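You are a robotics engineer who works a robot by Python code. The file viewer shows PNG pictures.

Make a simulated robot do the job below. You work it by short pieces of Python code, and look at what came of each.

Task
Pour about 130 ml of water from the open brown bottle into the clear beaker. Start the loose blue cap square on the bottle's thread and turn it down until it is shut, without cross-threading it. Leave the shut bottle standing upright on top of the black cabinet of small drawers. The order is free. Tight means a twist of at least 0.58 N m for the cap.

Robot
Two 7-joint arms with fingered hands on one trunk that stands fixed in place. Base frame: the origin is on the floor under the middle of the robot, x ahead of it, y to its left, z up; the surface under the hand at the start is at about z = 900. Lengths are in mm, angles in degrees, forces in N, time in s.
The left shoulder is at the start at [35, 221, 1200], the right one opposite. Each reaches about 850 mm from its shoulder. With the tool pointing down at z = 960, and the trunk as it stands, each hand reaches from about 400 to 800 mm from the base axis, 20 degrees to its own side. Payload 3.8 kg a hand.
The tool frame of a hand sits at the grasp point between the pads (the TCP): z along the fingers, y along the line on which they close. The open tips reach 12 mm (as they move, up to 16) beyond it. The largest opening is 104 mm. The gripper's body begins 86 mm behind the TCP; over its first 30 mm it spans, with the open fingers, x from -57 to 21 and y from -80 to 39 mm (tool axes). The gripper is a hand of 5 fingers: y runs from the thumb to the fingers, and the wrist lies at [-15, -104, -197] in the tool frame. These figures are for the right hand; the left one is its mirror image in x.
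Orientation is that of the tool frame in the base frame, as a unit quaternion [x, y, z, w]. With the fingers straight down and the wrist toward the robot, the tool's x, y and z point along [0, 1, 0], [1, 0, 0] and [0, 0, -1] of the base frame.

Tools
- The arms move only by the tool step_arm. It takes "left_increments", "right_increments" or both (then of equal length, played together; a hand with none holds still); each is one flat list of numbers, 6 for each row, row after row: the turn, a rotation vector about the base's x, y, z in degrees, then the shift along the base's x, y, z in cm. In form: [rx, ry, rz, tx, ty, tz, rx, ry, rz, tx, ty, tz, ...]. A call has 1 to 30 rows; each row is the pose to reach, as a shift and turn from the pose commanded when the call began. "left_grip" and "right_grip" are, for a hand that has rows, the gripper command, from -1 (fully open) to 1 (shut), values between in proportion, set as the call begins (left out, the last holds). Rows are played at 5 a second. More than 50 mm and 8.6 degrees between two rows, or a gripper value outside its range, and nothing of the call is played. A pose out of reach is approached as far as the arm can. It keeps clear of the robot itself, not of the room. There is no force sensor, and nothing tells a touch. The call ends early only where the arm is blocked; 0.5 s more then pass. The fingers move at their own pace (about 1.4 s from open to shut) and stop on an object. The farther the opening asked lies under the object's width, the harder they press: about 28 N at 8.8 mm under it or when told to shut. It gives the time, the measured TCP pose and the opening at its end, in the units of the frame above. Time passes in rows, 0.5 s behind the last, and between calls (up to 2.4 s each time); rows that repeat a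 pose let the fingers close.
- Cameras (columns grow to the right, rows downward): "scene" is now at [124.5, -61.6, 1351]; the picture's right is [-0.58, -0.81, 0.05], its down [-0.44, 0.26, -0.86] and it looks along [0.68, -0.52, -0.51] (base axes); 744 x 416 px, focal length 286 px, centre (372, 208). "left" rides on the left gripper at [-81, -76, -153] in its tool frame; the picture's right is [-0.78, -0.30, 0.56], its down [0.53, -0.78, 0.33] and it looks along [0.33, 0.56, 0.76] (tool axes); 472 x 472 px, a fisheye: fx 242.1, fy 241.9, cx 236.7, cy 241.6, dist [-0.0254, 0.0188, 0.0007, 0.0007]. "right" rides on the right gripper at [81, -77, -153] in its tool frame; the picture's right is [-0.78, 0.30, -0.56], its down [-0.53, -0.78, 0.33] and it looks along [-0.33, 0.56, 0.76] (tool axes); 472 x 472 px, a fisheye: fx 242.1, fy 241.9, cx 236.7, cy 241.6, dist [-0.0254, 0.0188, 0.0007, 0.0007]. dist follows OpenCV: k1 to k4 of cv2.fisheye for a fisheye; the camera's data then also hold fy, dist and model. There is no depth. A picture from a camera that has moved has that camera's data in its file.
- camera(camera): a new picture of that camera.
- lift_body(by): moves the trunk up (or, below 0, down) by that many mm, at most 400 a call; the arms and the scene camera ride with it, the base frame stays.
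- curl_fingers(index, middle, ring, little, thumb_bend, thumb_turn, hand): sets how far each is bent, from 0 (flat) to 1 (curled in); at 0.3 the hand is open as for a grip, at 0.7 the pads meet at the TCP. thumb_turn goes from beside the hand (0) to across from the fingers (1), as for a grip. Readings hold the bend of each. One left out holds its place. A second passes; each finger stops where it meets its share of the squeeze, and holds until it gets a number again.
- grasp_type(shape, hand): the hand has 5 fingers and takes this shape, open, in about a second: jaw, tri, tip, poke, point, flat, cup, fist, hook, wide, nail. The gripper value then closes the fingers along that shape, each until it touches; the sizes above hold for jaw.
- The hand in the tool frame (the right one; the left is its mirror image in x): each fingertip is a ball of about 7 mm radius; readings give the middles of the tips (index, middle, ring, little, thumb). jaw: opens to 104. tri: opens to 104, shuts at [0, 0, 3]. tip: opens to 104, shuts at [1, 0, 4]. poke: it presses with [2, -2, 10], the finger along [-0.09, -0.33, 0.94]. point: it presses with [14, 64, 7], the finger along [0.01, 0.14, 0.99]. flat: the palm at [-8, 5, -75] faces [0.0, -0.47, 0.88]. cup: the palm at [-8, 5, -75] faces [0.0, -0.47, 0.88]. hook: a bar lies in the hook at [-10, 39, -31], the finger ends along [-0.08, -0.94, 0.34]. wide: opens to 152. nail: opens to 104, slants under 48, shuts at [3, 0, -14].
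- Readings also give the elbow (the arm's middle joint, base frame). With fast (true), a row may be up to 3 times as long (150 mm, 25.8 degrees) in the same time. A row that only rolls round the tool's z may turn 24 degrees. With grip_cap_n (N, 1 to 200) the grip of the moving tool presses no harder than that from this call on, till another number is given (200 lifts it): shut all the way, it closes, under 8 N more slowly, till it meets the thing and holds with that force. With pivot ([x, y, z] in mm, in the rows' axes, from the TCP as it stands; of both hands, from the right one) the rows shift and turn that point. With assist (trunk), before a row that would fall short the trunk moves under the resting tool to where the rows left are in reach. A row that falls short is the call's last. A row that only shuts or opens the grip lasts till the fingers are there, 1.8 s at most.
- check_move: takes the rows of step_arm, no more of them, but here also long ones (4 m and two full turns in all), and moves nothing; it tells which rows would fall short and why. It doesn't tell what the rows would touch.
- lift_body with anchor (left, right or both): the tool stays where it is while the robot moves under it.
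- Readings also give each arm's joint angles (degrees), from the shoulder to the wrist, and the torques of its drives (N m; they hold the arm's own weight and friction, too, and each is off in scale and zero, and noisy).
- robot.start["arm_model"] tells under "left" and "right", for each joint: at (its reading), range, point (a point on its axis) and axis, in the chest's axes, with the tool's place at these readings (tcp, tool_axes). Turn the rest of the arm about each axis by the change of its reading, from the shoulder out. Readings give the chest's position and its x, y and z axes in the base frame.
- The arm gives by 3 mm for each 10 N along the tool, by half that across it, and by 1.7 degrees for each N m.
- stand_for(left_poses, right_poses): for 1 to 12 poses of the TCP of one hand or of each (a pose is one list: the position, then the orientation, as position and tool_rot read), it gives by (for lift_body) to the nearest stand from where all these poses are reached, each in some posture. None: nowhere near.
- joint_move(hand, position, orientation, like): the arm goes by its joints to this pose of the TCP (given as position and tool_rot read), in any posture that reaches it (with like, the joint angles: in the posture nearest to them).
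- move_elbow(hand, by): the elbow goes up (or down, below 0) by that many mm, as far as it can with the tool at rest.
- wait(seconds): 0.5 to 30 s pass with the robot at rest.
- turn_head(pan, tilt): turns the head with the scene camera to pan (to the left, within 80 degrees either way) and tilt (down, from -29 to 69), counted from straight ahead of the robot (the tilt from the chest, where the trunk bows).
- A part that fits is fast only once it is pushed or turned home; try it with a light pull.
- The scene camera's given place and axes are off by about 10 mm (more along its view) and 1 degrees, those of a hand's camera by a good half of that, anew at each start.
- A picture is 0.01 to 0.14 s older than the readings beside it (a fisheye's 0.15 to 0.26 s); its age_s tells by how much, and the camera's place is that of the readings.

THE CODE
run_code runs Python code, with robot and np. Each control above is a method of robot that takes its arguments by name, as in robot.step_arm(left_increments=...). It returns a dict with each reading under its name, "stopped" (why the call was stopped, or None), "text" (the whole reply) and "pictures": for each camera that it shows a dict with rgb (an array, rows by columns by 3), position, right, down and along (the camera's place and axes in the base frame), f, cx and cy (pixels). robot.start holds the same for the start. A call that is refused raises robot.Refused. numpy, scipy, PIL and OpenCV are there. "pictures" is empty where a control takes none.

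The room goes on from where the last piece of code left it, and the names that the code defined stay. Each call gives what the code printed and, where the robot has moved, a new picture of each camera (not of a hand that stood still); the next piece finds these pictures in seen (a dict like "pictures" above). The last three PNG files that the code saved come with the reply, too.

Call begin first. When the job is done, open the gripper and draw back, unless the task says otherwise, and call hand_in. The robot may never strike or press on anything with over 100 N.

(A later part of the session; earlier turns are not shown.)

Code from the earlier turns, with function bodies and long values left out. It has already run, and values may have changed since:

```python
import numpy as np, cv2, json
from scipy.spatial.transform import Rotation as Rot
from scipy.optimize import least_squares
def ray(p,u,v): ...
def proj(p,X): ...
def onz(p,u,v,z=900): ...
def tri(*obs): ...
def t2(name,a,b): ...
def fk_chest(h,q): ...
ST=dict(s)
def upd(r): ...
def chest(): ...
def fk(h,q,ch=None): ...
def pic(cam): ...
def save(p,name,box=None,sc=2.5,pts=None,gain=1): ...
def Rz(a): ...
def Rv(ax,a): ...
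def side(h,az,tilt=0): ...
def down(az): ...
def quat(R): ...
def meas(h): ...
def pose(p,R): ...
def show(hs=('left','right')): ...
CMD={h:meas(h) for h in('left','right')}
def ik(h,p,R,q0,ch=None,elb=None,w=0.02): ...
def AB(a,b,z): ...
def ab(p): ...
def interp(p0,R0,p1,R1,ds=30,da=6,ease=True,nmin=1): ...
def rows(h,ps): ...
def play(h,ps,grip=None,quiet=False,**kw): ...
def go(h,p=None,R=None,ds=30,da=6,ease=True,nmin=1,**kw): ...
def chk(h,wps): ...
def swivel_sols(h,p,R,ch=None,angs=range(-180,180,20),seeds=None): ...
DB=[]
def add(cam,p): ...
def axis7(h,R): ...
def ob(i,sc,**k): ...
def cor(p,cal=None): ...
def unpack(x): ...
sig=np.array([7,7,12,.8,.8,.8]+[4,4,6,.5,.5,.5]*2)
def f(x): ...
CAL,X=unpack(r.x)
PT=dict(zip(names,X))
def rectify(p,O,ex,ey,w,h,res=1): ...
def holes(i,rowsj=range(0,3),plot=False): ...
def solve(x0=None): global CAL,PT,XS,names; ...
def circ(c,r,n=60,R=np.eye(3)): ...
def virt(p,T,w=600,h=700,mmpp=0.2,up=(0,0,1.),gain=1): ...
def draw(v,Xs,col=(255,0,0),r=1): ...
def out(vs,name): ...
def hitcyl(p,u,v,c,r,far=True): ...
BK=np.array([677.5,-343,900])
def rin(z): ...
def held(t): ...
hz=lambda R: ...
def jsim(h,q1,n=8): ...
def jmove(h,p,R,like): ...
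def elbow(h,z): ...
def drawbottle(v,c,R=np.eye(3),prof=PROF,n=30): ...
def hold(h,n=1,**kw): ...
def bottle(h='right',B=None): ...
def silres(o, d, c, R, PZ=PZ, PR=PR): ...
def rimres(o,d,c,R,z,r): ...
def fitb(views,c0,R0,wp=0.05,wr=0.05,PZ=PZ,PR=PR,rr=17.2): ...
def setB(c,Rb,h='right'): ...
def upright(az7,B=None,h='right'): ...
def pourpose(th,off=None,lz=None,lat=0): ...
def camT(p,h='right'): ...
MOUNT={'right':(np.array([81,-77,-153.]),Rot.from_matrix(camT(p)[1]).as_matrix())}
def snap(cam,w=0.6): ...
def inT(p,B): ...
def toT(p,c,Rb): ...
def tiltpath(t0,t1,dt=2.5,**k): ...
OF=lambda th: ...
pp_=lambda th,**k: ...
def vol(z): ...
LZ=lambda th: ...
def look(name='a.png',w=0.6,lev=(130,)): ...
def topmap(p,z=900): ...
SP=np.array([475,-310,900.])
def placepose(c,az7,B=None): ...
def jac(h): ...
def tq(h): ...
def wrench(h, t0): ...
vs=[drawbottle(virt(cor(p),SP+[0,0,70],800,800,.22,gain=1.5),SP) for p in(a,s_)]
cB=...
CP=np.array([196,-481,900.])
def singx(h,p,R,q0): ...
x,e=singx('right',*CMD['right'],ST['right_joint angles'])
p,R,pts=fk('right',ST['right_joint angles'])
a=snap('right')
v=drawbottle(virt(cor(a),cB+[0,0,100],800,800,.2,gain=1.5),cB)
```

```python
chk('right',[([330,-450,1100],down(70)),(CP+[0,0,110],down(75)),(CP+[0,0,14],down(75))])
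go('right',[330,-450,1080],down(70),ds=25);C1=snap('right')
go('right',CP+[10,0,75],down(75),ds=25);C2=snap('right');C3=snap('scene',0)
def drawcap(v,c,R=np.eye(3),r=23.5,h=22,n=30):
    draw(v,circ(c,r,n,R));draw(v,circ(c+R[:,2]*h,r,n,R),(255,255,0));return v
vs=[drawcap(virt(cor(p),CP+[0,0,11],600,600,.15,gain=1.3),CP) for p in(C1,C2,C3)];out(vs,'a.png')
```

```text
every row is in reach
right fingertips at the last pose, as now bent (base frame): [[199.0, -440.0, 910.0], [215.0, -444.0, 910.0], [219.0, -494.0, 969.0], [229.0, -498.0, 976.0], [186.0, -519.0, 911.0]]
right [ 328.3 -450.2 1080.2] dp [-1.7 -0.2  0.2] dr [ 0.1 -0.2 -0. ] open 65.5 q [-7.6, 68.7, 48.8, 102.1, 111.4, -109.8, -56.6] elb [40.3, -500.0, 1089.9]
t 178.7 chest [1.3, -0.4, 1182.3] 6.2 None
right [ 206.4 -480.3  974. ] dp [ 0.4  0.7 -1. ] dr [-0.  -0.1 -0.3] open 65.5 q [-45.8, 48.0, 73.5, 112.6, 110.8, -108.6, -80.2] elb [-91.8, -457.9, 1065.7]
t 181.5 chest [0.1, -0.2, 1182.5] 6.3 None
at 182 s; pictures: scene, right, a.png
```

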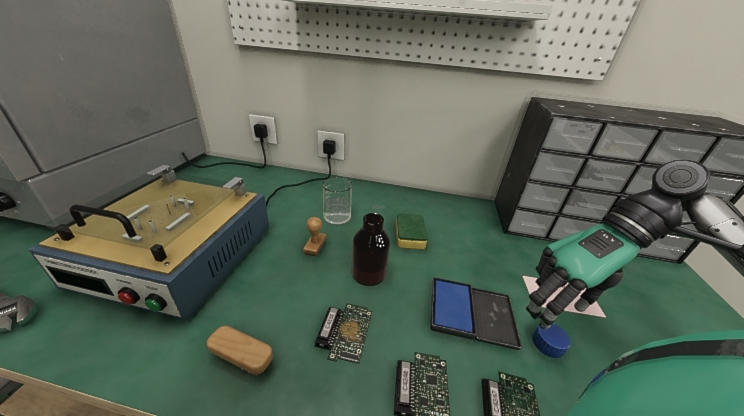

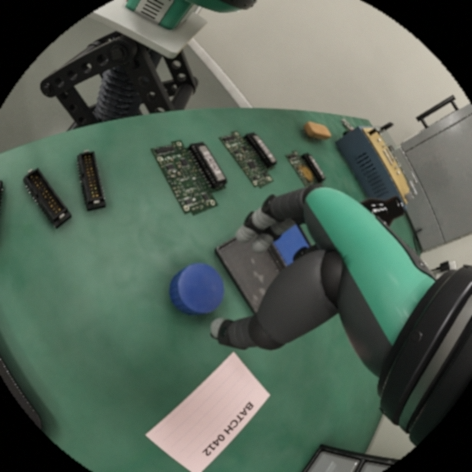

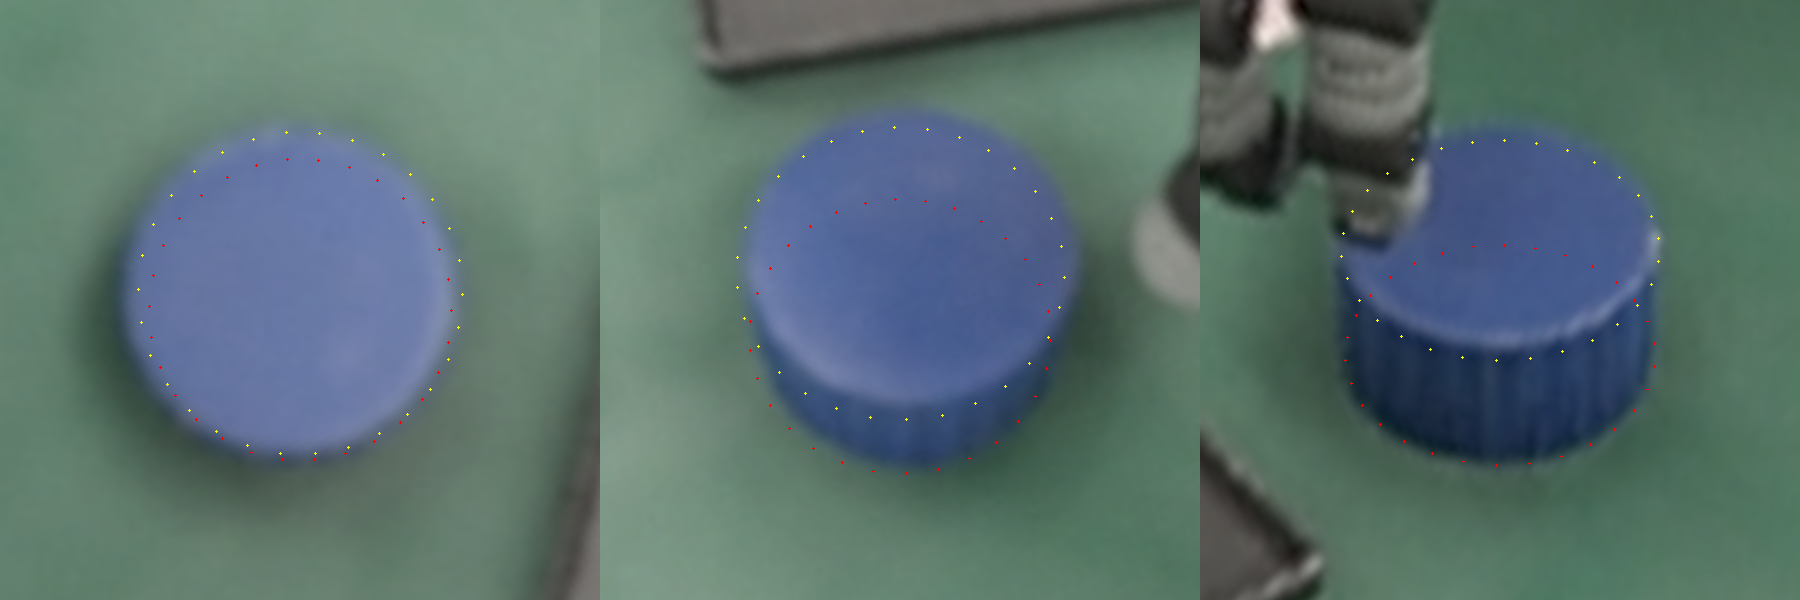

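```python
CZ=np.array([0,23.5,25.]);CR=np.array([23.7,23.7,22.7])
cC,_=fitb([(vs[0],[(122,290),(300,122),(462,295),(300,463),(172,175),(415,170),(170,410),(412,412)],[],1),
(vs[1],[(144,265),(310,106),(481,262),(310,467),(190,155),(432,150),(165,380),(455,375)],[(310,400)],1),
(vs[2],[(136,260),(300,124),(462,240),(300,464),(143,350),(455,345)],[(300,340)],.6)],CP,np.eye(3),wr=10,PZ=CZ,PR=CR,rr=22.7);print(cC)
cC[2]=900
Rc=down(75)
go('right',cC+[0,0,45],Rc,ds=12);C4=snap('right')
p,R=C4['tcp'];print(p,[(p+R@t-cC) for t in ST['right_fingertips']])
vs=[drawcap(virt(cor(p),cC+[0,0,11],900,700,.17,gain=1.3),cC,r=23.7,h=25) for p in(C4,snap('scene',0))];out(vs,'a.png')
```

```text
fit [ 1.3 -1.7  2.7 -4.  -7.9] res [ 0.9  2.3  0.4 37.1  1.1  1.5 -1.  -1.7 -0.5  0.4  0.9  1.3  0.5  0.5  2.2 -1.1 -1.1 -0.2 -1.6  0.1  1.1 -0.6  1.5  0.5]
[ 199.  -483.6  902.9]
right [ 198.9 -484.2  944. ] dp [-0.1 -0.6 -1. ] dr [ 0.1 -0.1  0.2] open 65.5 q [-46.7, 45.6, 70.0, 111.9, 107.8, -106.5, -84.9] elb [-99.4, -448.2, 1064.0]
t 183.2 chest [1.0, 0.6, 1184.0] 6.2 None
[ 198.7 -483.8  943.8] [array([ 2.8, 40.8, 39.4]), array([17.9, 35.9, 40.4]), array([ 21.5, -13.7,  99. ]), array([ 32.1, -17.2, 106.1]), array([-10.9, -39.8,  40.6])]
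at 184 s; pictures: scene, right, a.png
```

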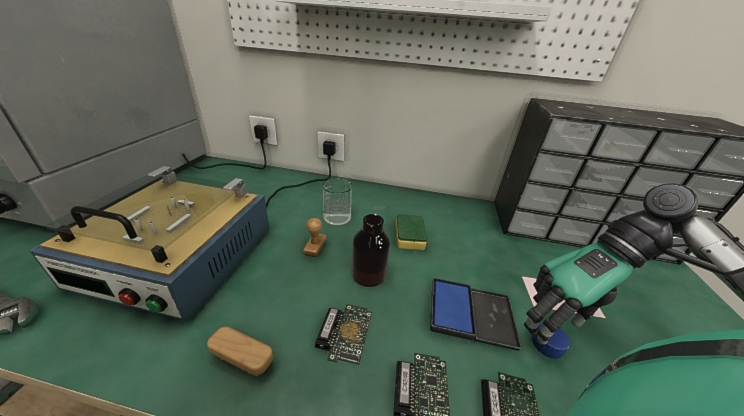

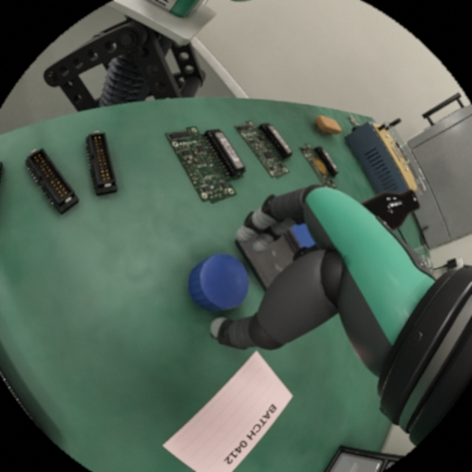

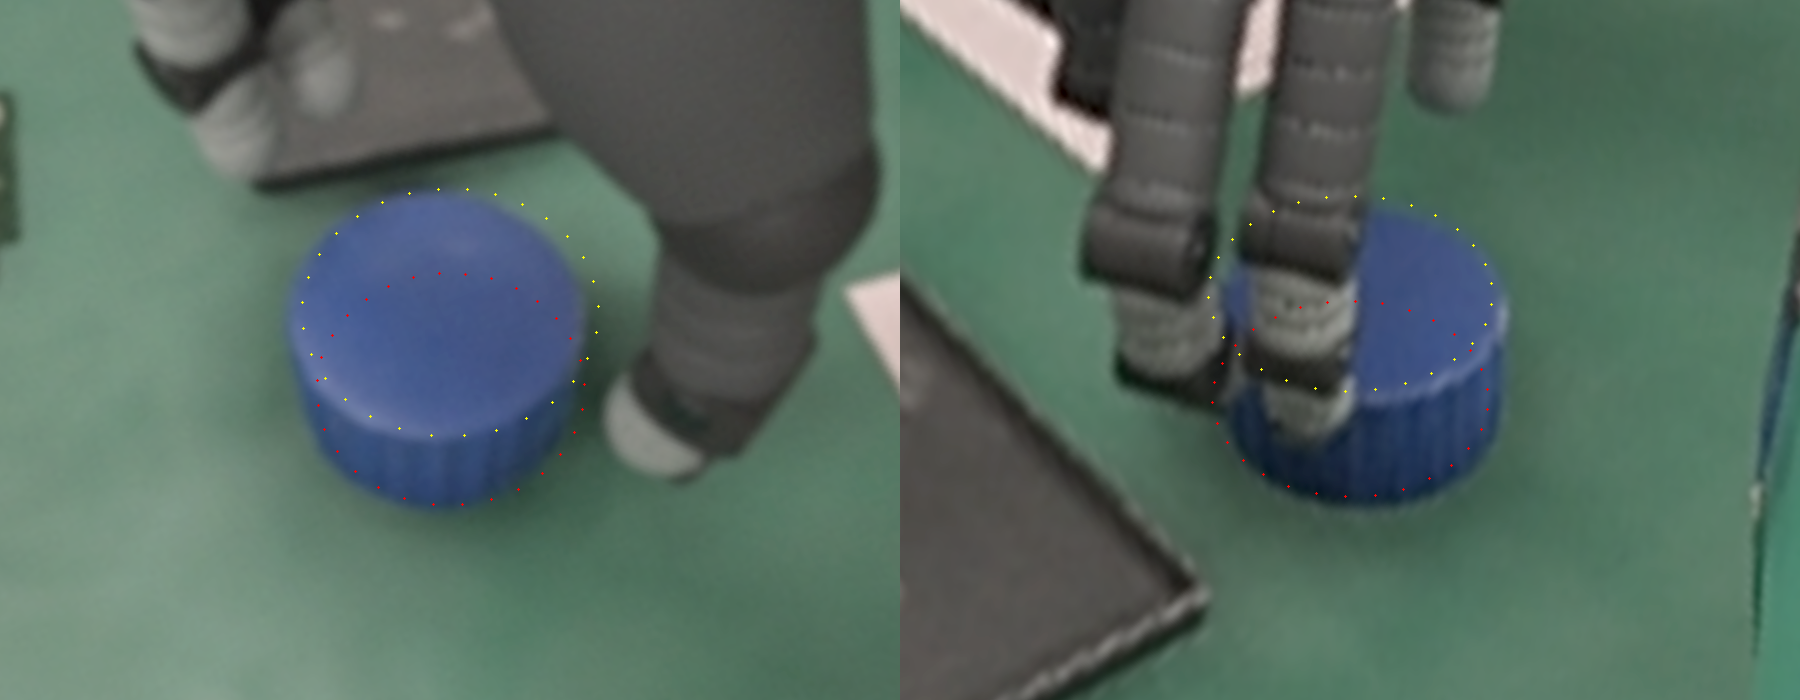

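```python
def silres(o,d,c,R,PZ=PZ,PR=PR):
    o=R.T@(o-c);d=R.T@d;t0=-((o-[0,0,PZ[-1]/2])@d);L=PZ[-1]*.6+25;t=t0+np.linspace(-L,L,1201);P=o+t[:,None]*d
    rr=np.hypot(P[:,0],P[:,1]);sd=np.maximum.reduce([rr-np.interp(P[:,2],PZ,PR),P[:,2]-PZ[-1],PZ[0]-P[:,2]]);return sd.min()
cC2,_=fitb([(vs[0],[(288,315),(435,189),(586,315),(440,510),(305,415),(575,410),(340,222),(535,222)],[(435,436)],1),
(vs[1],[(608,310),(470,508),(604,410),(330,410),(530,222),(560,480),(380,480)],[],.6)],cC,np.eye(3),wr=100,PZ=CZ,PR=CR,rr=22.7);print(cC2)
cC=np.array([*cC2[:2],900])
hold('right',2,grip=-0.14,quiet=True)
go('right',cC+[0,0,30],ds=8,quiet=True);go('right',cC+[0,0,17],ds=5);C5=snap('right')
p,R=C5['tcp'];print(p,[(p+R@t-cC) for t in ST['right_fingertips']])
vs=[drawcap(virt(cor(p),cC+[0,0,11],900,700,.17,gain=1.3),cC,r=23.7,h=25) for p in(C5,snap('scene',0))];out(vs,'a.png')
```

```text
fit [-2.1  1.3  0.8 -0.   0. ] res [ 0.1  0.8  0.3  0.1  0.1  0.8  0.5  0.6  0.3  0.5  0.6  0.5 -0.6 -0.8  0.6 -0. ]
[ 196.9 -482.3  900.8]
right [ 197.5 -482.1  916.6] dp [ 0.6  0.2 -0.4] dr [ 0.1 -0.1  0.2] open 59.2 q [-46.7, 43.7, 66.3, 111.6, 105.0, -104.1, -87.8] elb [-106.3, -441.9, 1054.0]
t 186.8 chest [1.2, 0.5, 1183.9] 6.2 None
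[ 196.3 -481.7  916.4] [array([ 1.2, 38.3, 12.4]), array([17.3, 33.2, 12.7]), array([ 21.3, -13. ,  71.6]), array([ 33.3, -16.2,  77.4]), array([-10.2, -36.5,  13.4])]
at 187 s; pictures: scene, right, a.png
```

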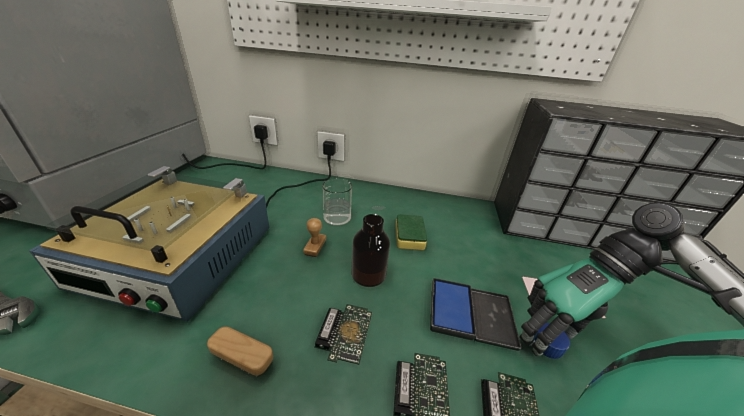

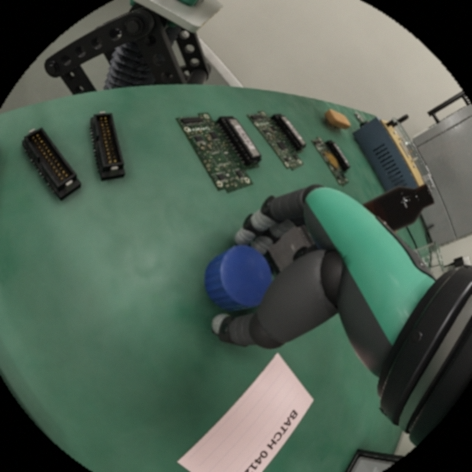

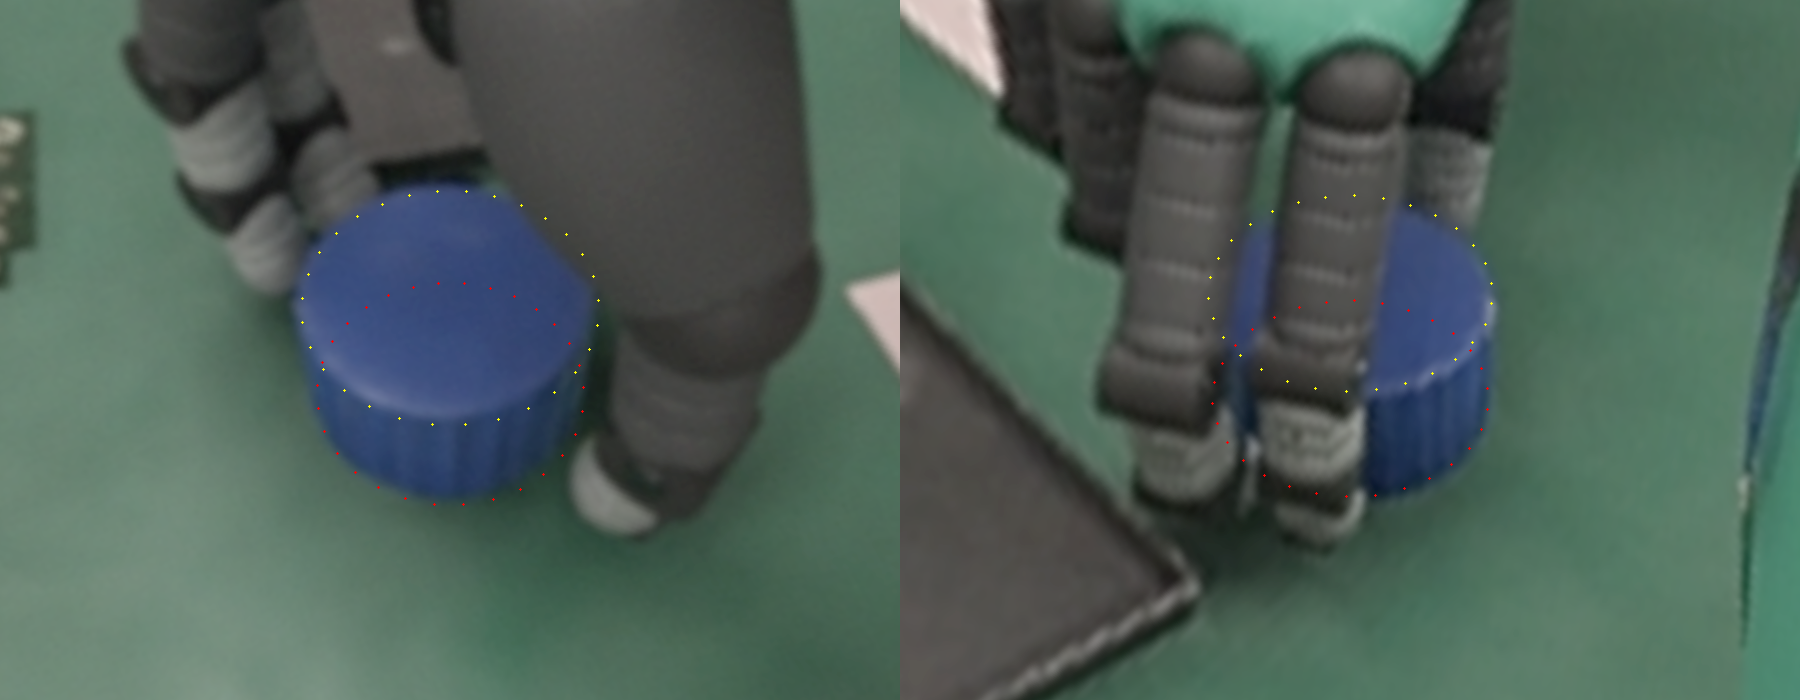

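```python
hold('right',1,grip=1,grip_cap_n=4,quiet=True);hold('right',2);print(ST['right_fingertips'])
hold('right',3,grip=1,grip_cap_n=14);print(ST['right_fingertips'])
C6=snap('right')
CinT=toT(C6,cC,np.eye(3));print(CinT[0])
go('right',cC+[0,0,60],ds=8);C7=snap('right');c,Rb=inT(C7,CinT)
vs=[drawcap(virt(cor(C6),cC+[0,0,11],600,600,.15,gain=1.3),cC,r=23.7,h=25)]+[drawcap(virt(cor(p),c+[0,0,11],600,600,.15,gain=1.3),c,Rb,r=23.7,h=25) for p in(C7,snap('scene',0))];out(vs,'a.png')
```

```text
right [ 197.4 -482.   916.7] dp [ 0.5  0.3 -0.3] dr [ 0.1 -0.1  0.2] open 40.8 q [-46.7, 43.7, 66.4, 111.6, 105.0, -104.1, -87.8] elb [-106.3, -441.9, 1054.0]
t 189.5 chest [1.2, 0.5, 1183.9] 6.2 None
[[9.5, 26.7, 3.4], [-8.9, 27.2, 3.7], [-24.5, -6.4, -62.5], [-36.5, -7.1, -68.5], [0.1, -30.1, 2.7]]
right [ 197.4 -482.   916.6] dp [ 0.5  0.3 -0.4] dr [ 0.1 -0.1  0.2] open 39.2 q [-46.7, 43.7, 66.4, 111.6, 105.0, -104.1, -87.8] elb [-106.3, -441.9, 1054.0]
t 190.3 chest [1.2, 0.5, 1183.9] 6.2 None
[[8.7, 26.1, 3.8], [-8.2, 26.4, 4.0], [-24.1, -5.2, -64.0], [-37.1, -6.3, -69.8], [0.3, -27.3, 3.3]]
[-0.7 -0.4 16.4]
right [ 197.4 -481.5  960.6] dp [0.5 0.8 0.6] dr [ 0.1 -0.1  0.2] open 38.9 q [-46.9, 46.0, 72.3, 112.8, 109.4, -107.9, -83.1] elb [-99.8, -452.6, 1062.8]
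t 192.8 chest [1.1, 0.5, 1184.5] 6.1 None
at 193 s; pictures: scene, right, a.png
```

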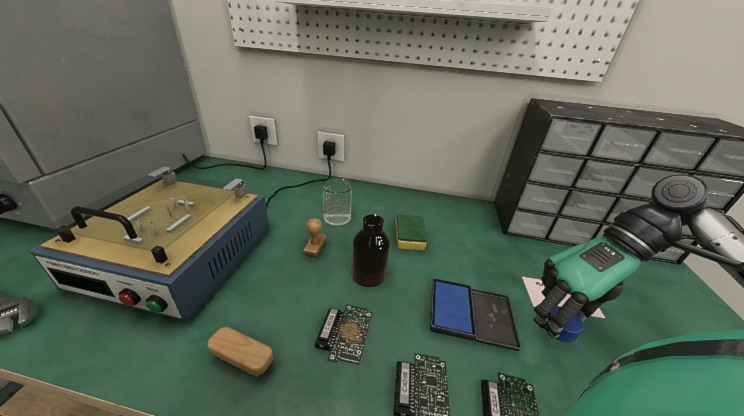

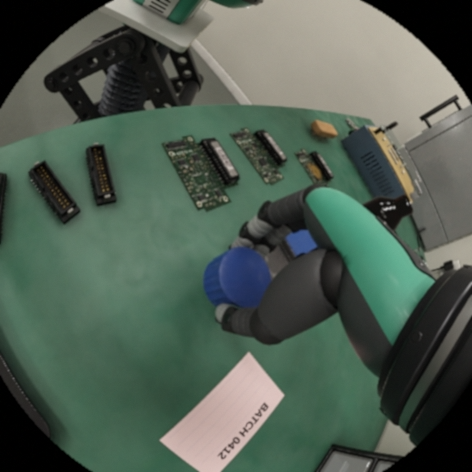

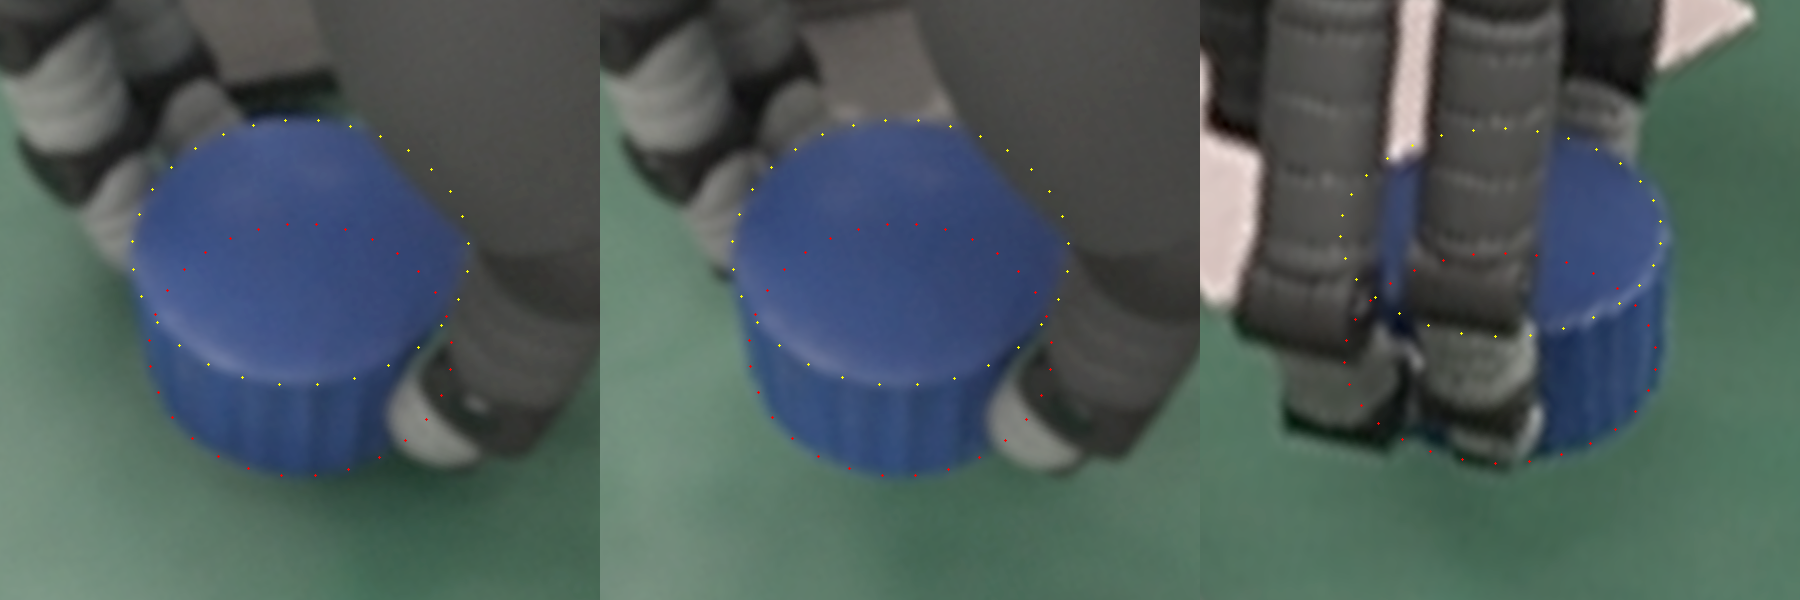

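```python
go('right',[300,-470,1050],down(70),ds=20)
go('right',[390,-460,1085],down(65),ds=20)
CMD['left']=meas('left')
Rl=side('left',-88,16);pl=np.array([cB[0],cB[1],961])+10*hz(Rl)
wl=[([450,-60,1300],side('left',-70,65)),([475,-170,1120],side('left',-88,30)),(pl-80*hz(Rl)+[0,0,35],Rl),(pl,Rl)]
chk('left',wl)
for p,R in wl: print(p+R@[15,-104,-197],p+R@[-81,-76,-153])
```

```text
right [ 300.4 -469.7 1050.1] dp [0.4 0.3 0.1] dr [0.  0.  0.2] open 38.9 q [-39.3, 67.8, 70.4, 103.7, 116.4, -103.3, -65.6] elb [-16.5, -501.9, 1115.7]
t 195.4 chest [1.3, 0.5, 1184.5] 6.1 None
right [ 389.7 -458.9 1085.3] dp [-0.3  1.1  0.3] dr [0.  0.2 0. ] open 38.9 q [-37.1, 85.5, 63.1, 90.9, 121.0, -93.7, -61.1] elb [52.8, -513.7, 1173.8]
t 197.3 chest [1.1, 0.5, 1184.4] 6.1 None
every row is in reach
left fingertips at the last pose, as now bent (base frame): [[532.0, -320.0, 967.0], [533.0, -316.0, 950.0], [534.0, -307.0, 935.0], [530.0, -285.0, 926.0], [415.0, -321.0, 961.0]]
[ 319.1   -4.6 1472.2] [ 381.6  -94.2 1472.9]
[ 364.8    4.4 1205.5] [ 395.8  -80.7 1266.6]
[ 361.1  -47.5 1035.9] [ 391.4 -115.3 1116. ]
[ 363.8 -127.5 1000.9] [ 394.2 -195.2 1081. ]
at 197 s; pictures: scene, right
```

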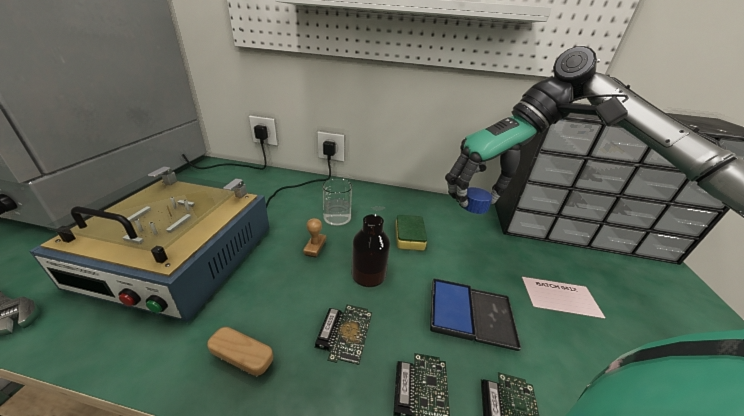

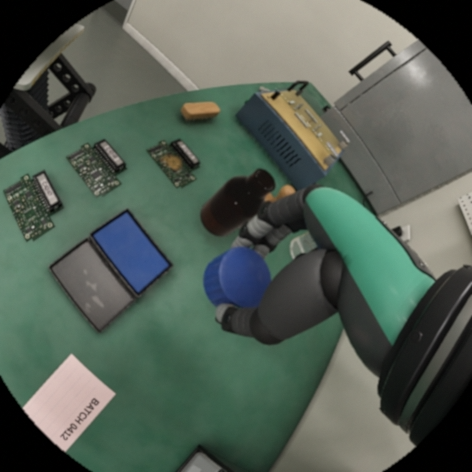

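```python
pL=pic('left');t,M=camT(pL,'left');print(t,M.T.round(3).tolist());MOUNT['left']=(np.array([-81,-76.5,-153.]),Rot.from_matrix(M).as_matrix())
L1=snap('left');i1=len(DB)-1
go('left',*wl[0],ds=30,da=6);L2=snap('left');i2=len(DB)-1
go('left',*wl[1],ds=30,da=6);L3=snap('left');i3=len(DB)-1
for p,n in((L1,'a.png'),(L2,'b.png'),(L3,'c.png')): save(p,n,sc=2.5,pts=proj(cor(p),list(PT.values())+[cB+[0,0,136],BK+[0,0,95],[598.8,-246.9,963.1]]))
```

```text
[ -82.9  -76.7 -152. ] [[-0.774, -0.298, 0.558], [0.538, -0.775, 0.331], [0.334, 0.556, 0.761]]
left [ 450.2  -59.3 1300.1] dp [0.2 0.7 0.1] dr [-0.3  0.4 -0.1] open 103.7 q [133.8, 21.2, -80.0, 95.2, 87.7, -92.1, 104.4] elb [260.1, 300.9, 1358.4]
t 199.8 chest [1.0, 0.5, 1184.3] 6.1 None
left [ 474.1 -168.9 1121.1] dp [-0.9  1.1  1.1] dr [ 0.2 -0.  -0.3] open 103.7 q [101.1, 27.8, -90.0, 113.8, 40.2, -44.7, 133.8] elb [312.9, 331.2, 1203.4]
t 202.7 chest [0.7, 1.1, 1183.6] 6.1 None
at 203 s; pictures: scene, left, a.png, b.png, c.png
```

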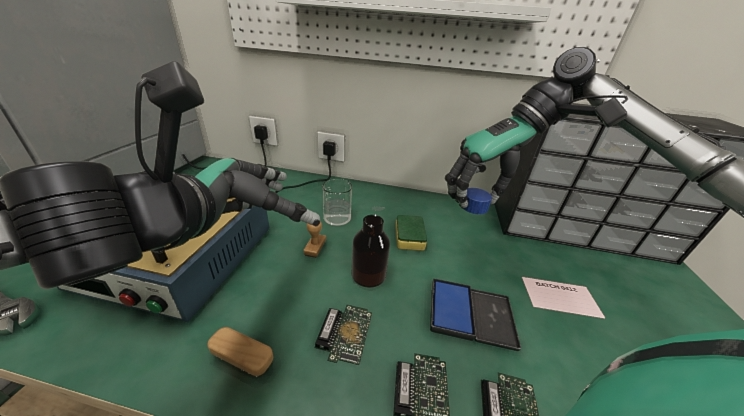

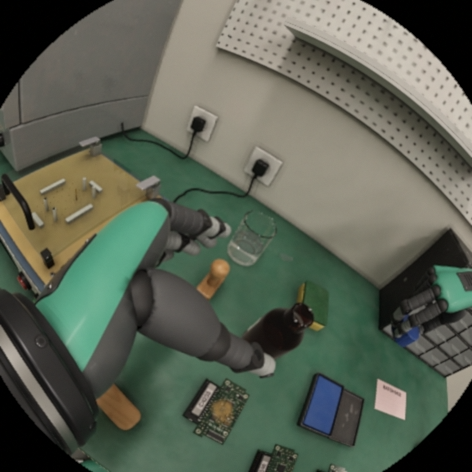

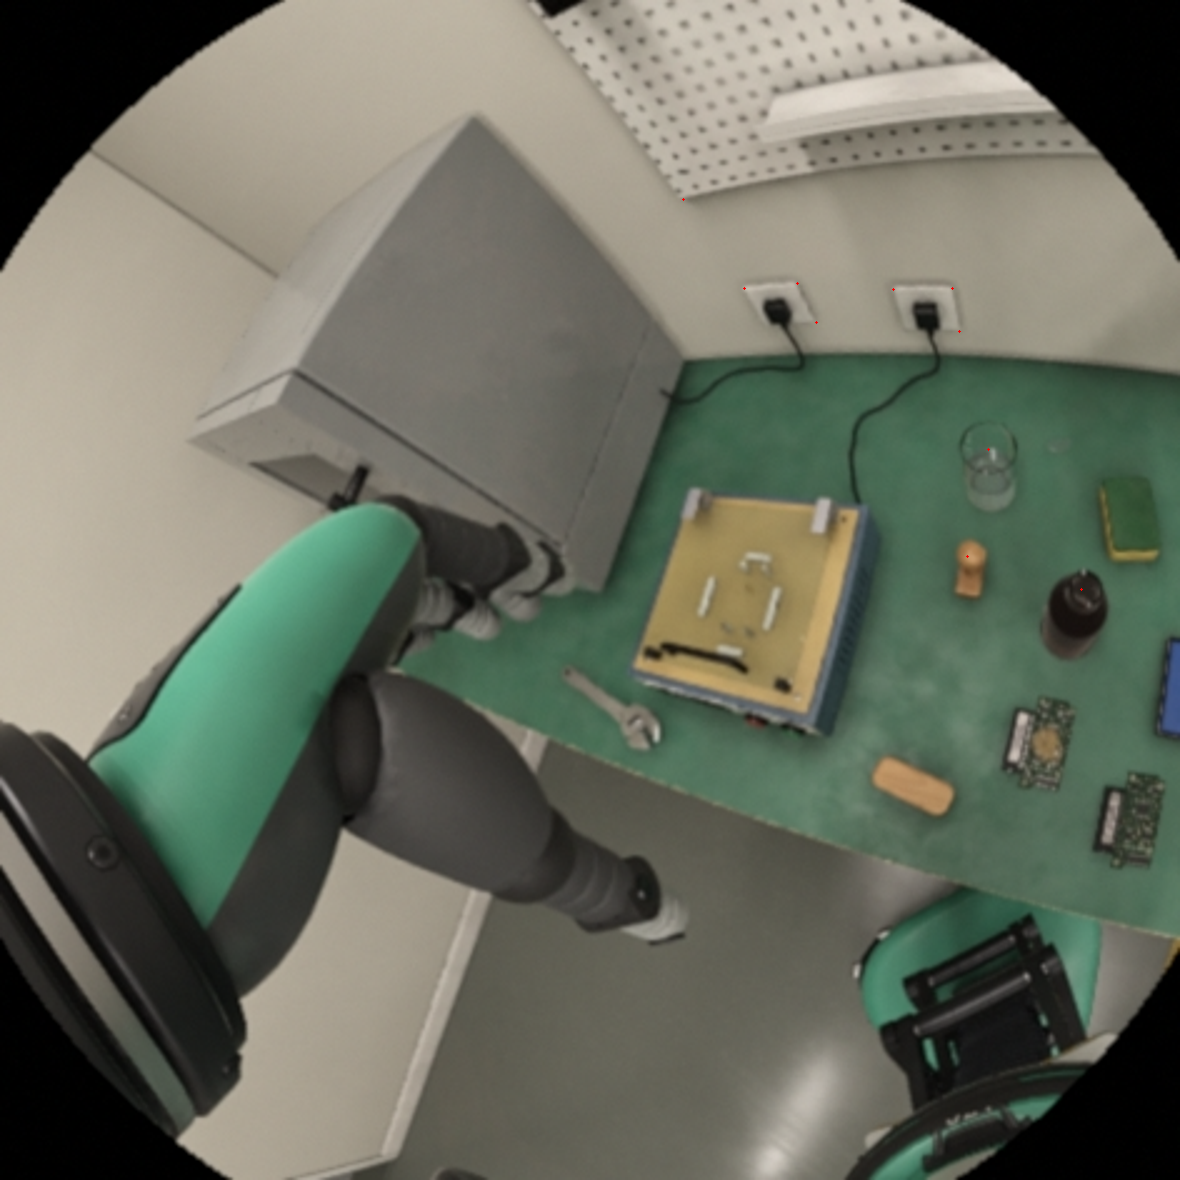

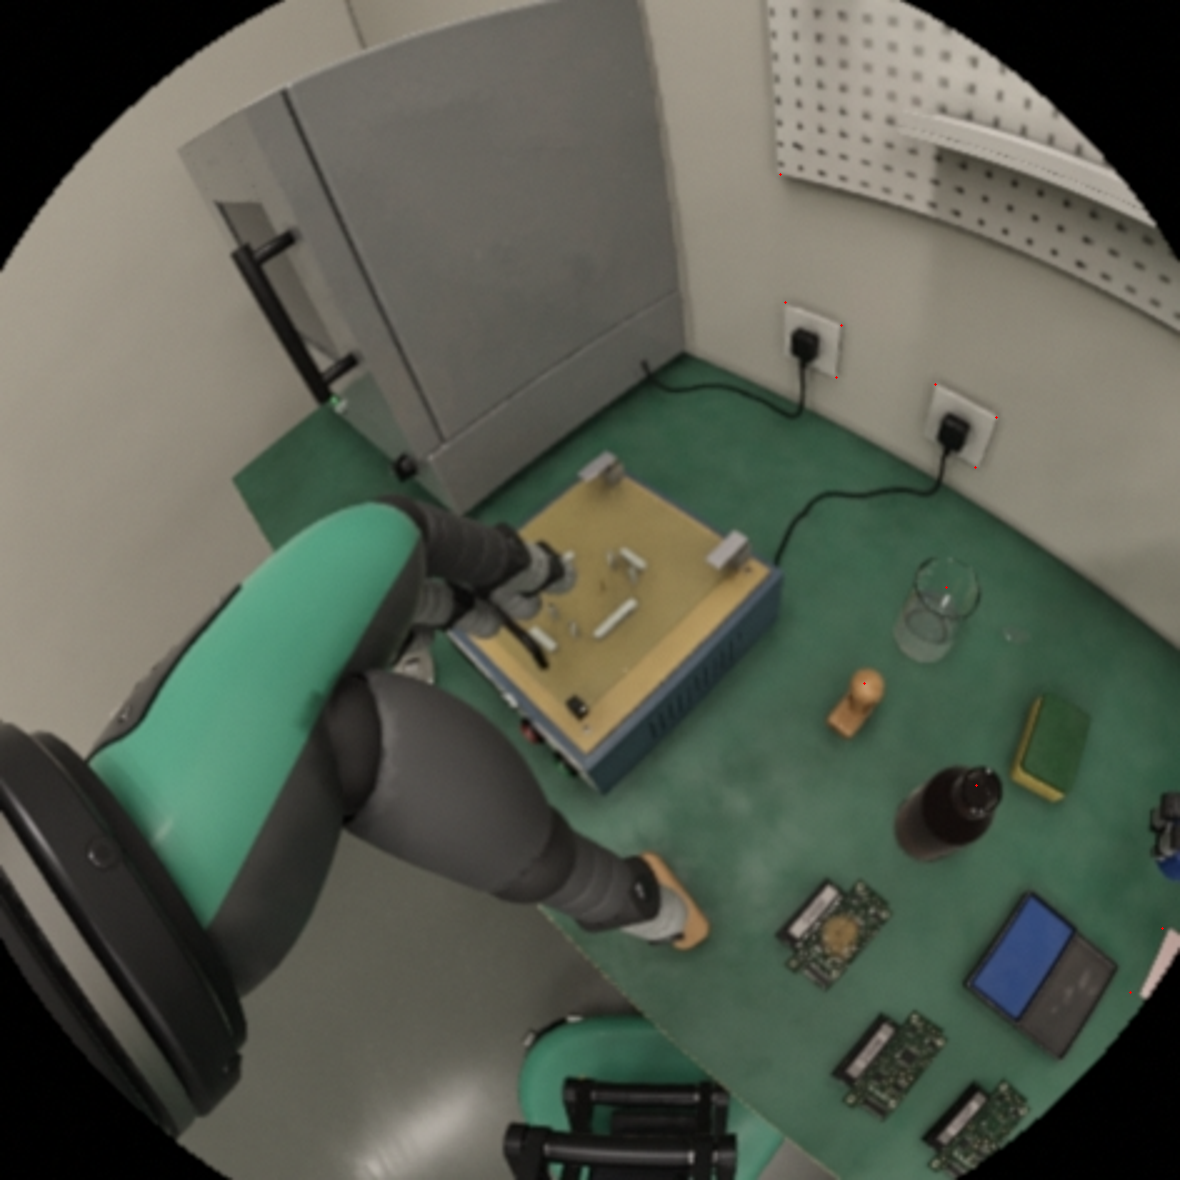

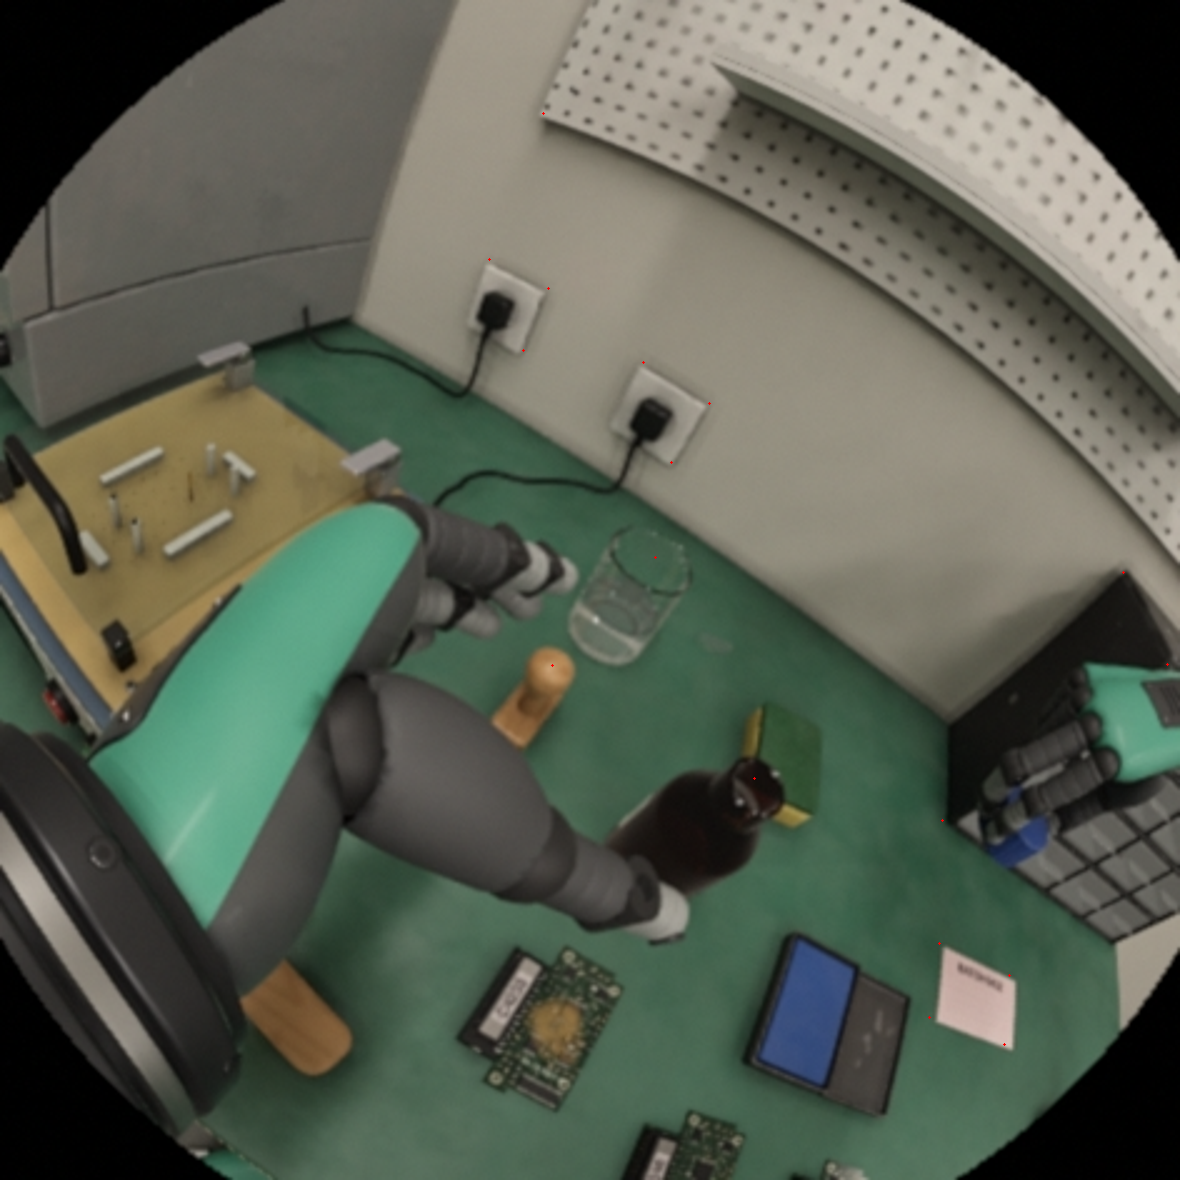

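```python
KP=dict(PT);KP.update(stamp=np.array([598.8,-246.9,963.1]),btop=cB+[0,0,136.5],ktop=BK+[0,0,95.5])
LO=[(L3,dict(pLL=(541,118),s1TL=(487,263),s1TR=(546,292),s1BR=(522,353),s2TL=(641,364),s2TR=(708,405),s2BR=(671,465),cBLt=(1126,571),cFLb=(947,822),kTL=(945,947),kTR=(1016,982),kBR=(1013,1049),kBL=(936,1019),stamp=(551,670),btop=(758,785),ktop=(650,562))),
(L2,dict(pLL=(778,175),s2TL=(934,384),s2TR=(996,417),s2BR=(976,467),stamp=(867,686),btop=(981,788),ktop=(948,588))),
(L1,dict(stamp=(971,555),btop=(1085,592),pLL=(684,198),s2TR=(953,287)))]
def fl(x):
    cal=dict(CAL,left=x);return np.concatenate([proj(cor(p,cal),KP[n])-((np.array(uv)+.5)/2.5-.5) for p,d in LO for n,uv in d.items()]+[0.6*x/sig[6:12]])
r=least_squares(fl,np.zeros(6),loss='soft_l1');CAL['left']=r.x;print(r.x.round(2).tolist(),np.sqrt(np.mean(r.fun**2)),np.abs(r.fun).max())
go('left',*wl[2],ds=18,da=4);L4=snap('left');S4=snap('scene',0)
vs=[drawbottle(virt(cor(p),cB+[0,0,70],800,800,.22,gain=1.5),cB) for p in(L4,S4)];out(vs,'a.png')
```

```text
[1.51, -0.13, 4.34, 0.44, -0.2, 0.42] 0.5782696862109677 2.3485808476023067
left [ 471.8 -236.7  996.5] dp [0.1 0.6 0.5] dr [-0.1 -0.2 -0.1] open 103.7 q [66.8, 16.5, -84.8, 101.2, -3.5, -35.7, 148.5] elb [292.4, 276.4, 1039.6]
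t 205.5 chest [1.0, -0.6, 1183.1] 6.2 None
at 206 s; pictures: scene, left, a.png
```

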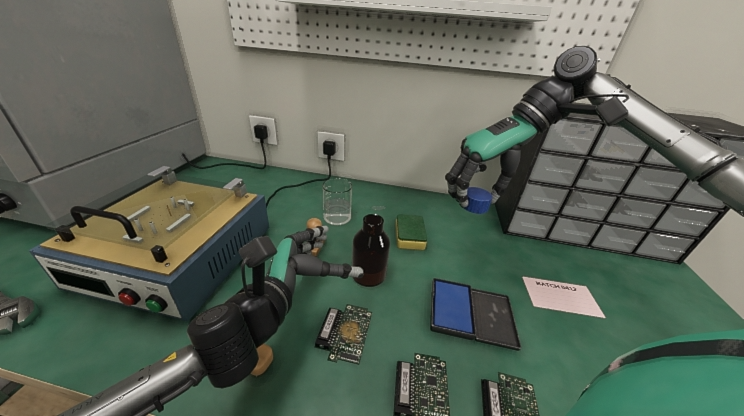

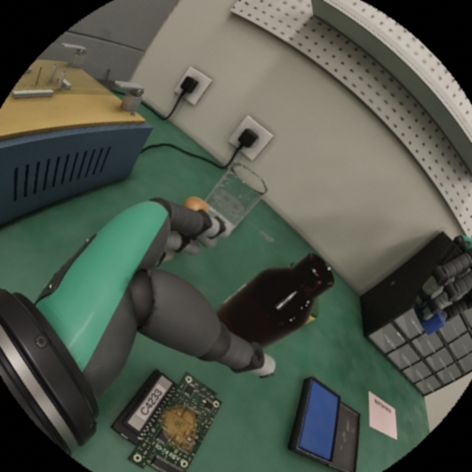

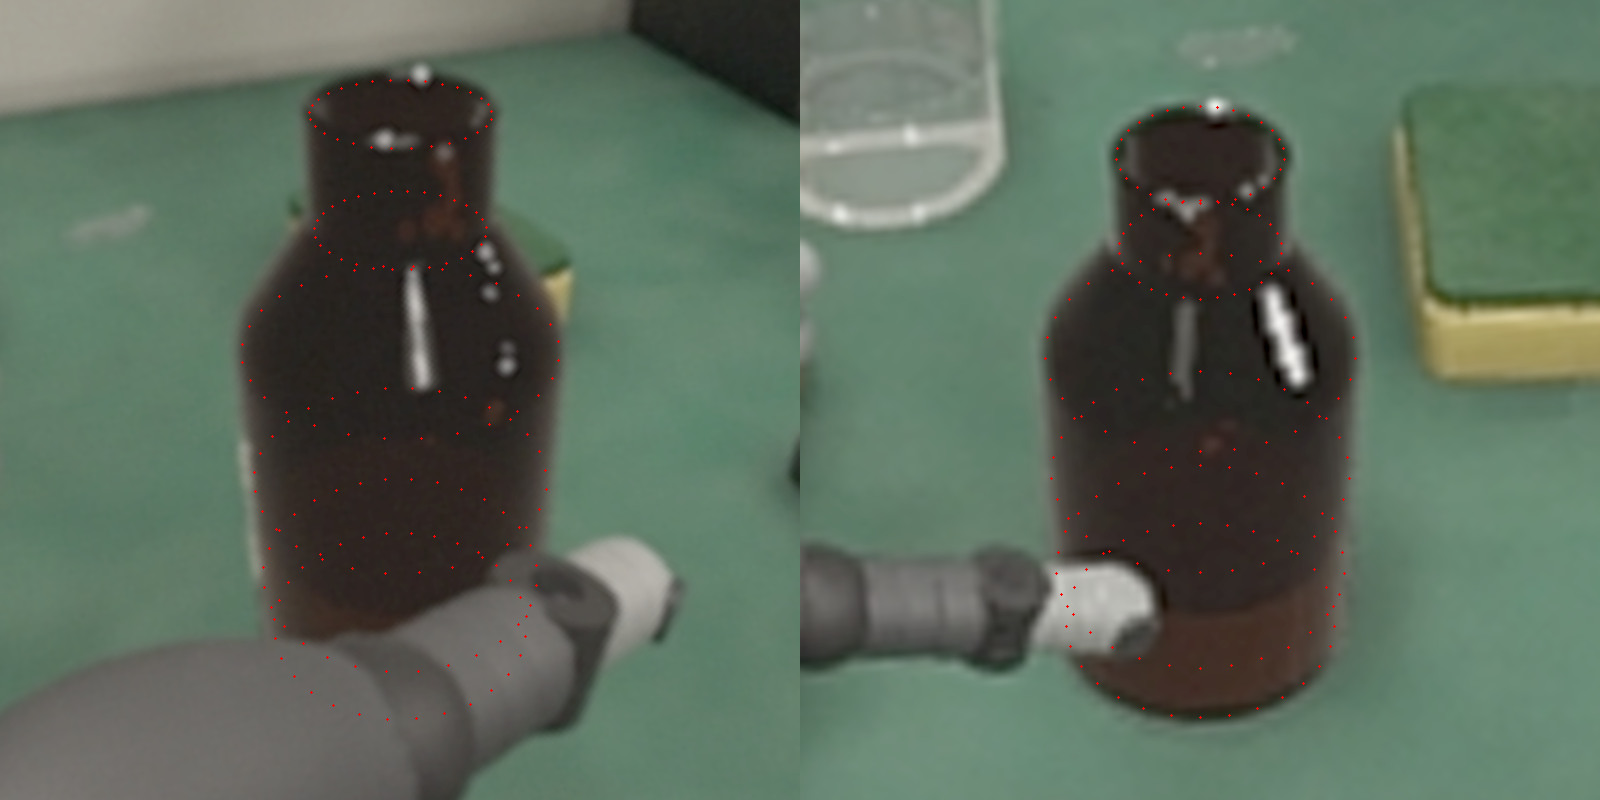

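```python
PZ=np.array([0,1.5,5,80,86,92,112,137.]);PR=np.array([31,33.7,35.3,35.3,34.9,32.3,19,19])
PROF=[(2,33.7),(50,35.3),(84,35.2),(112,19),(137,19)]
def drawbottle(v,c,R=np.eye(3),n=30):
    for z,rr in PROF: draw(v,circ(c+R[:,2]*z,rr,n,R))
    return v
cB=np.array([474.2,-307.3,899.5])
upd(robot.grasp_type(shape='tri',hand='left'));print(ST['left_fingertips'])
pl=np.array([cB[0],cB[1],958])-1*hz(Rl)
go('left',pl-35*hz(Rl)+[0,0,8],ds=12,quiet=True);go('left',pl,ds=8)
L5=snap('left');S5=snap('scene',0);p,R=L5['tcp'];print([(p+R@t-cB) for t in ST['left_fingertips']])
vs=[drawbottle(virt(cor(p),cB+[0,0,70],800,800,.22,gain=1.5),cB) for p in(L5,S5)];out(vs,'a.png')
```

```text
[[-8.5, 57.6, 2.9], [8.7, 58.7, 3.9], [26.5, -7.2, -51.3], [37.1, -9.2, -55.8], [0.2, -59.0, 2.3]]
left [ 474.6 -306.5  958.5] dp [ 0.4 -0.2  0.5] dr [-0.1 -0.2 -0.1] open 102.0 q [59.7, 2.0, -82.6, 84.3, -10.5, -32.3, 146.7] elb [279.6, 202.5, 1007.1]
t 210.3 chest [0.8, -0.6, 1183.5] 6.2 None
[array([57.2, -3.5, 67.3]), array([58.2,  0.3, 50.5]), array([-10.1,  59.6,  50.4]), array([-11.1,  67.7,  40.9]), array([-60.4,  -4.3,  59.1])]
at 211 s; pictures: scene, left, a.png
```

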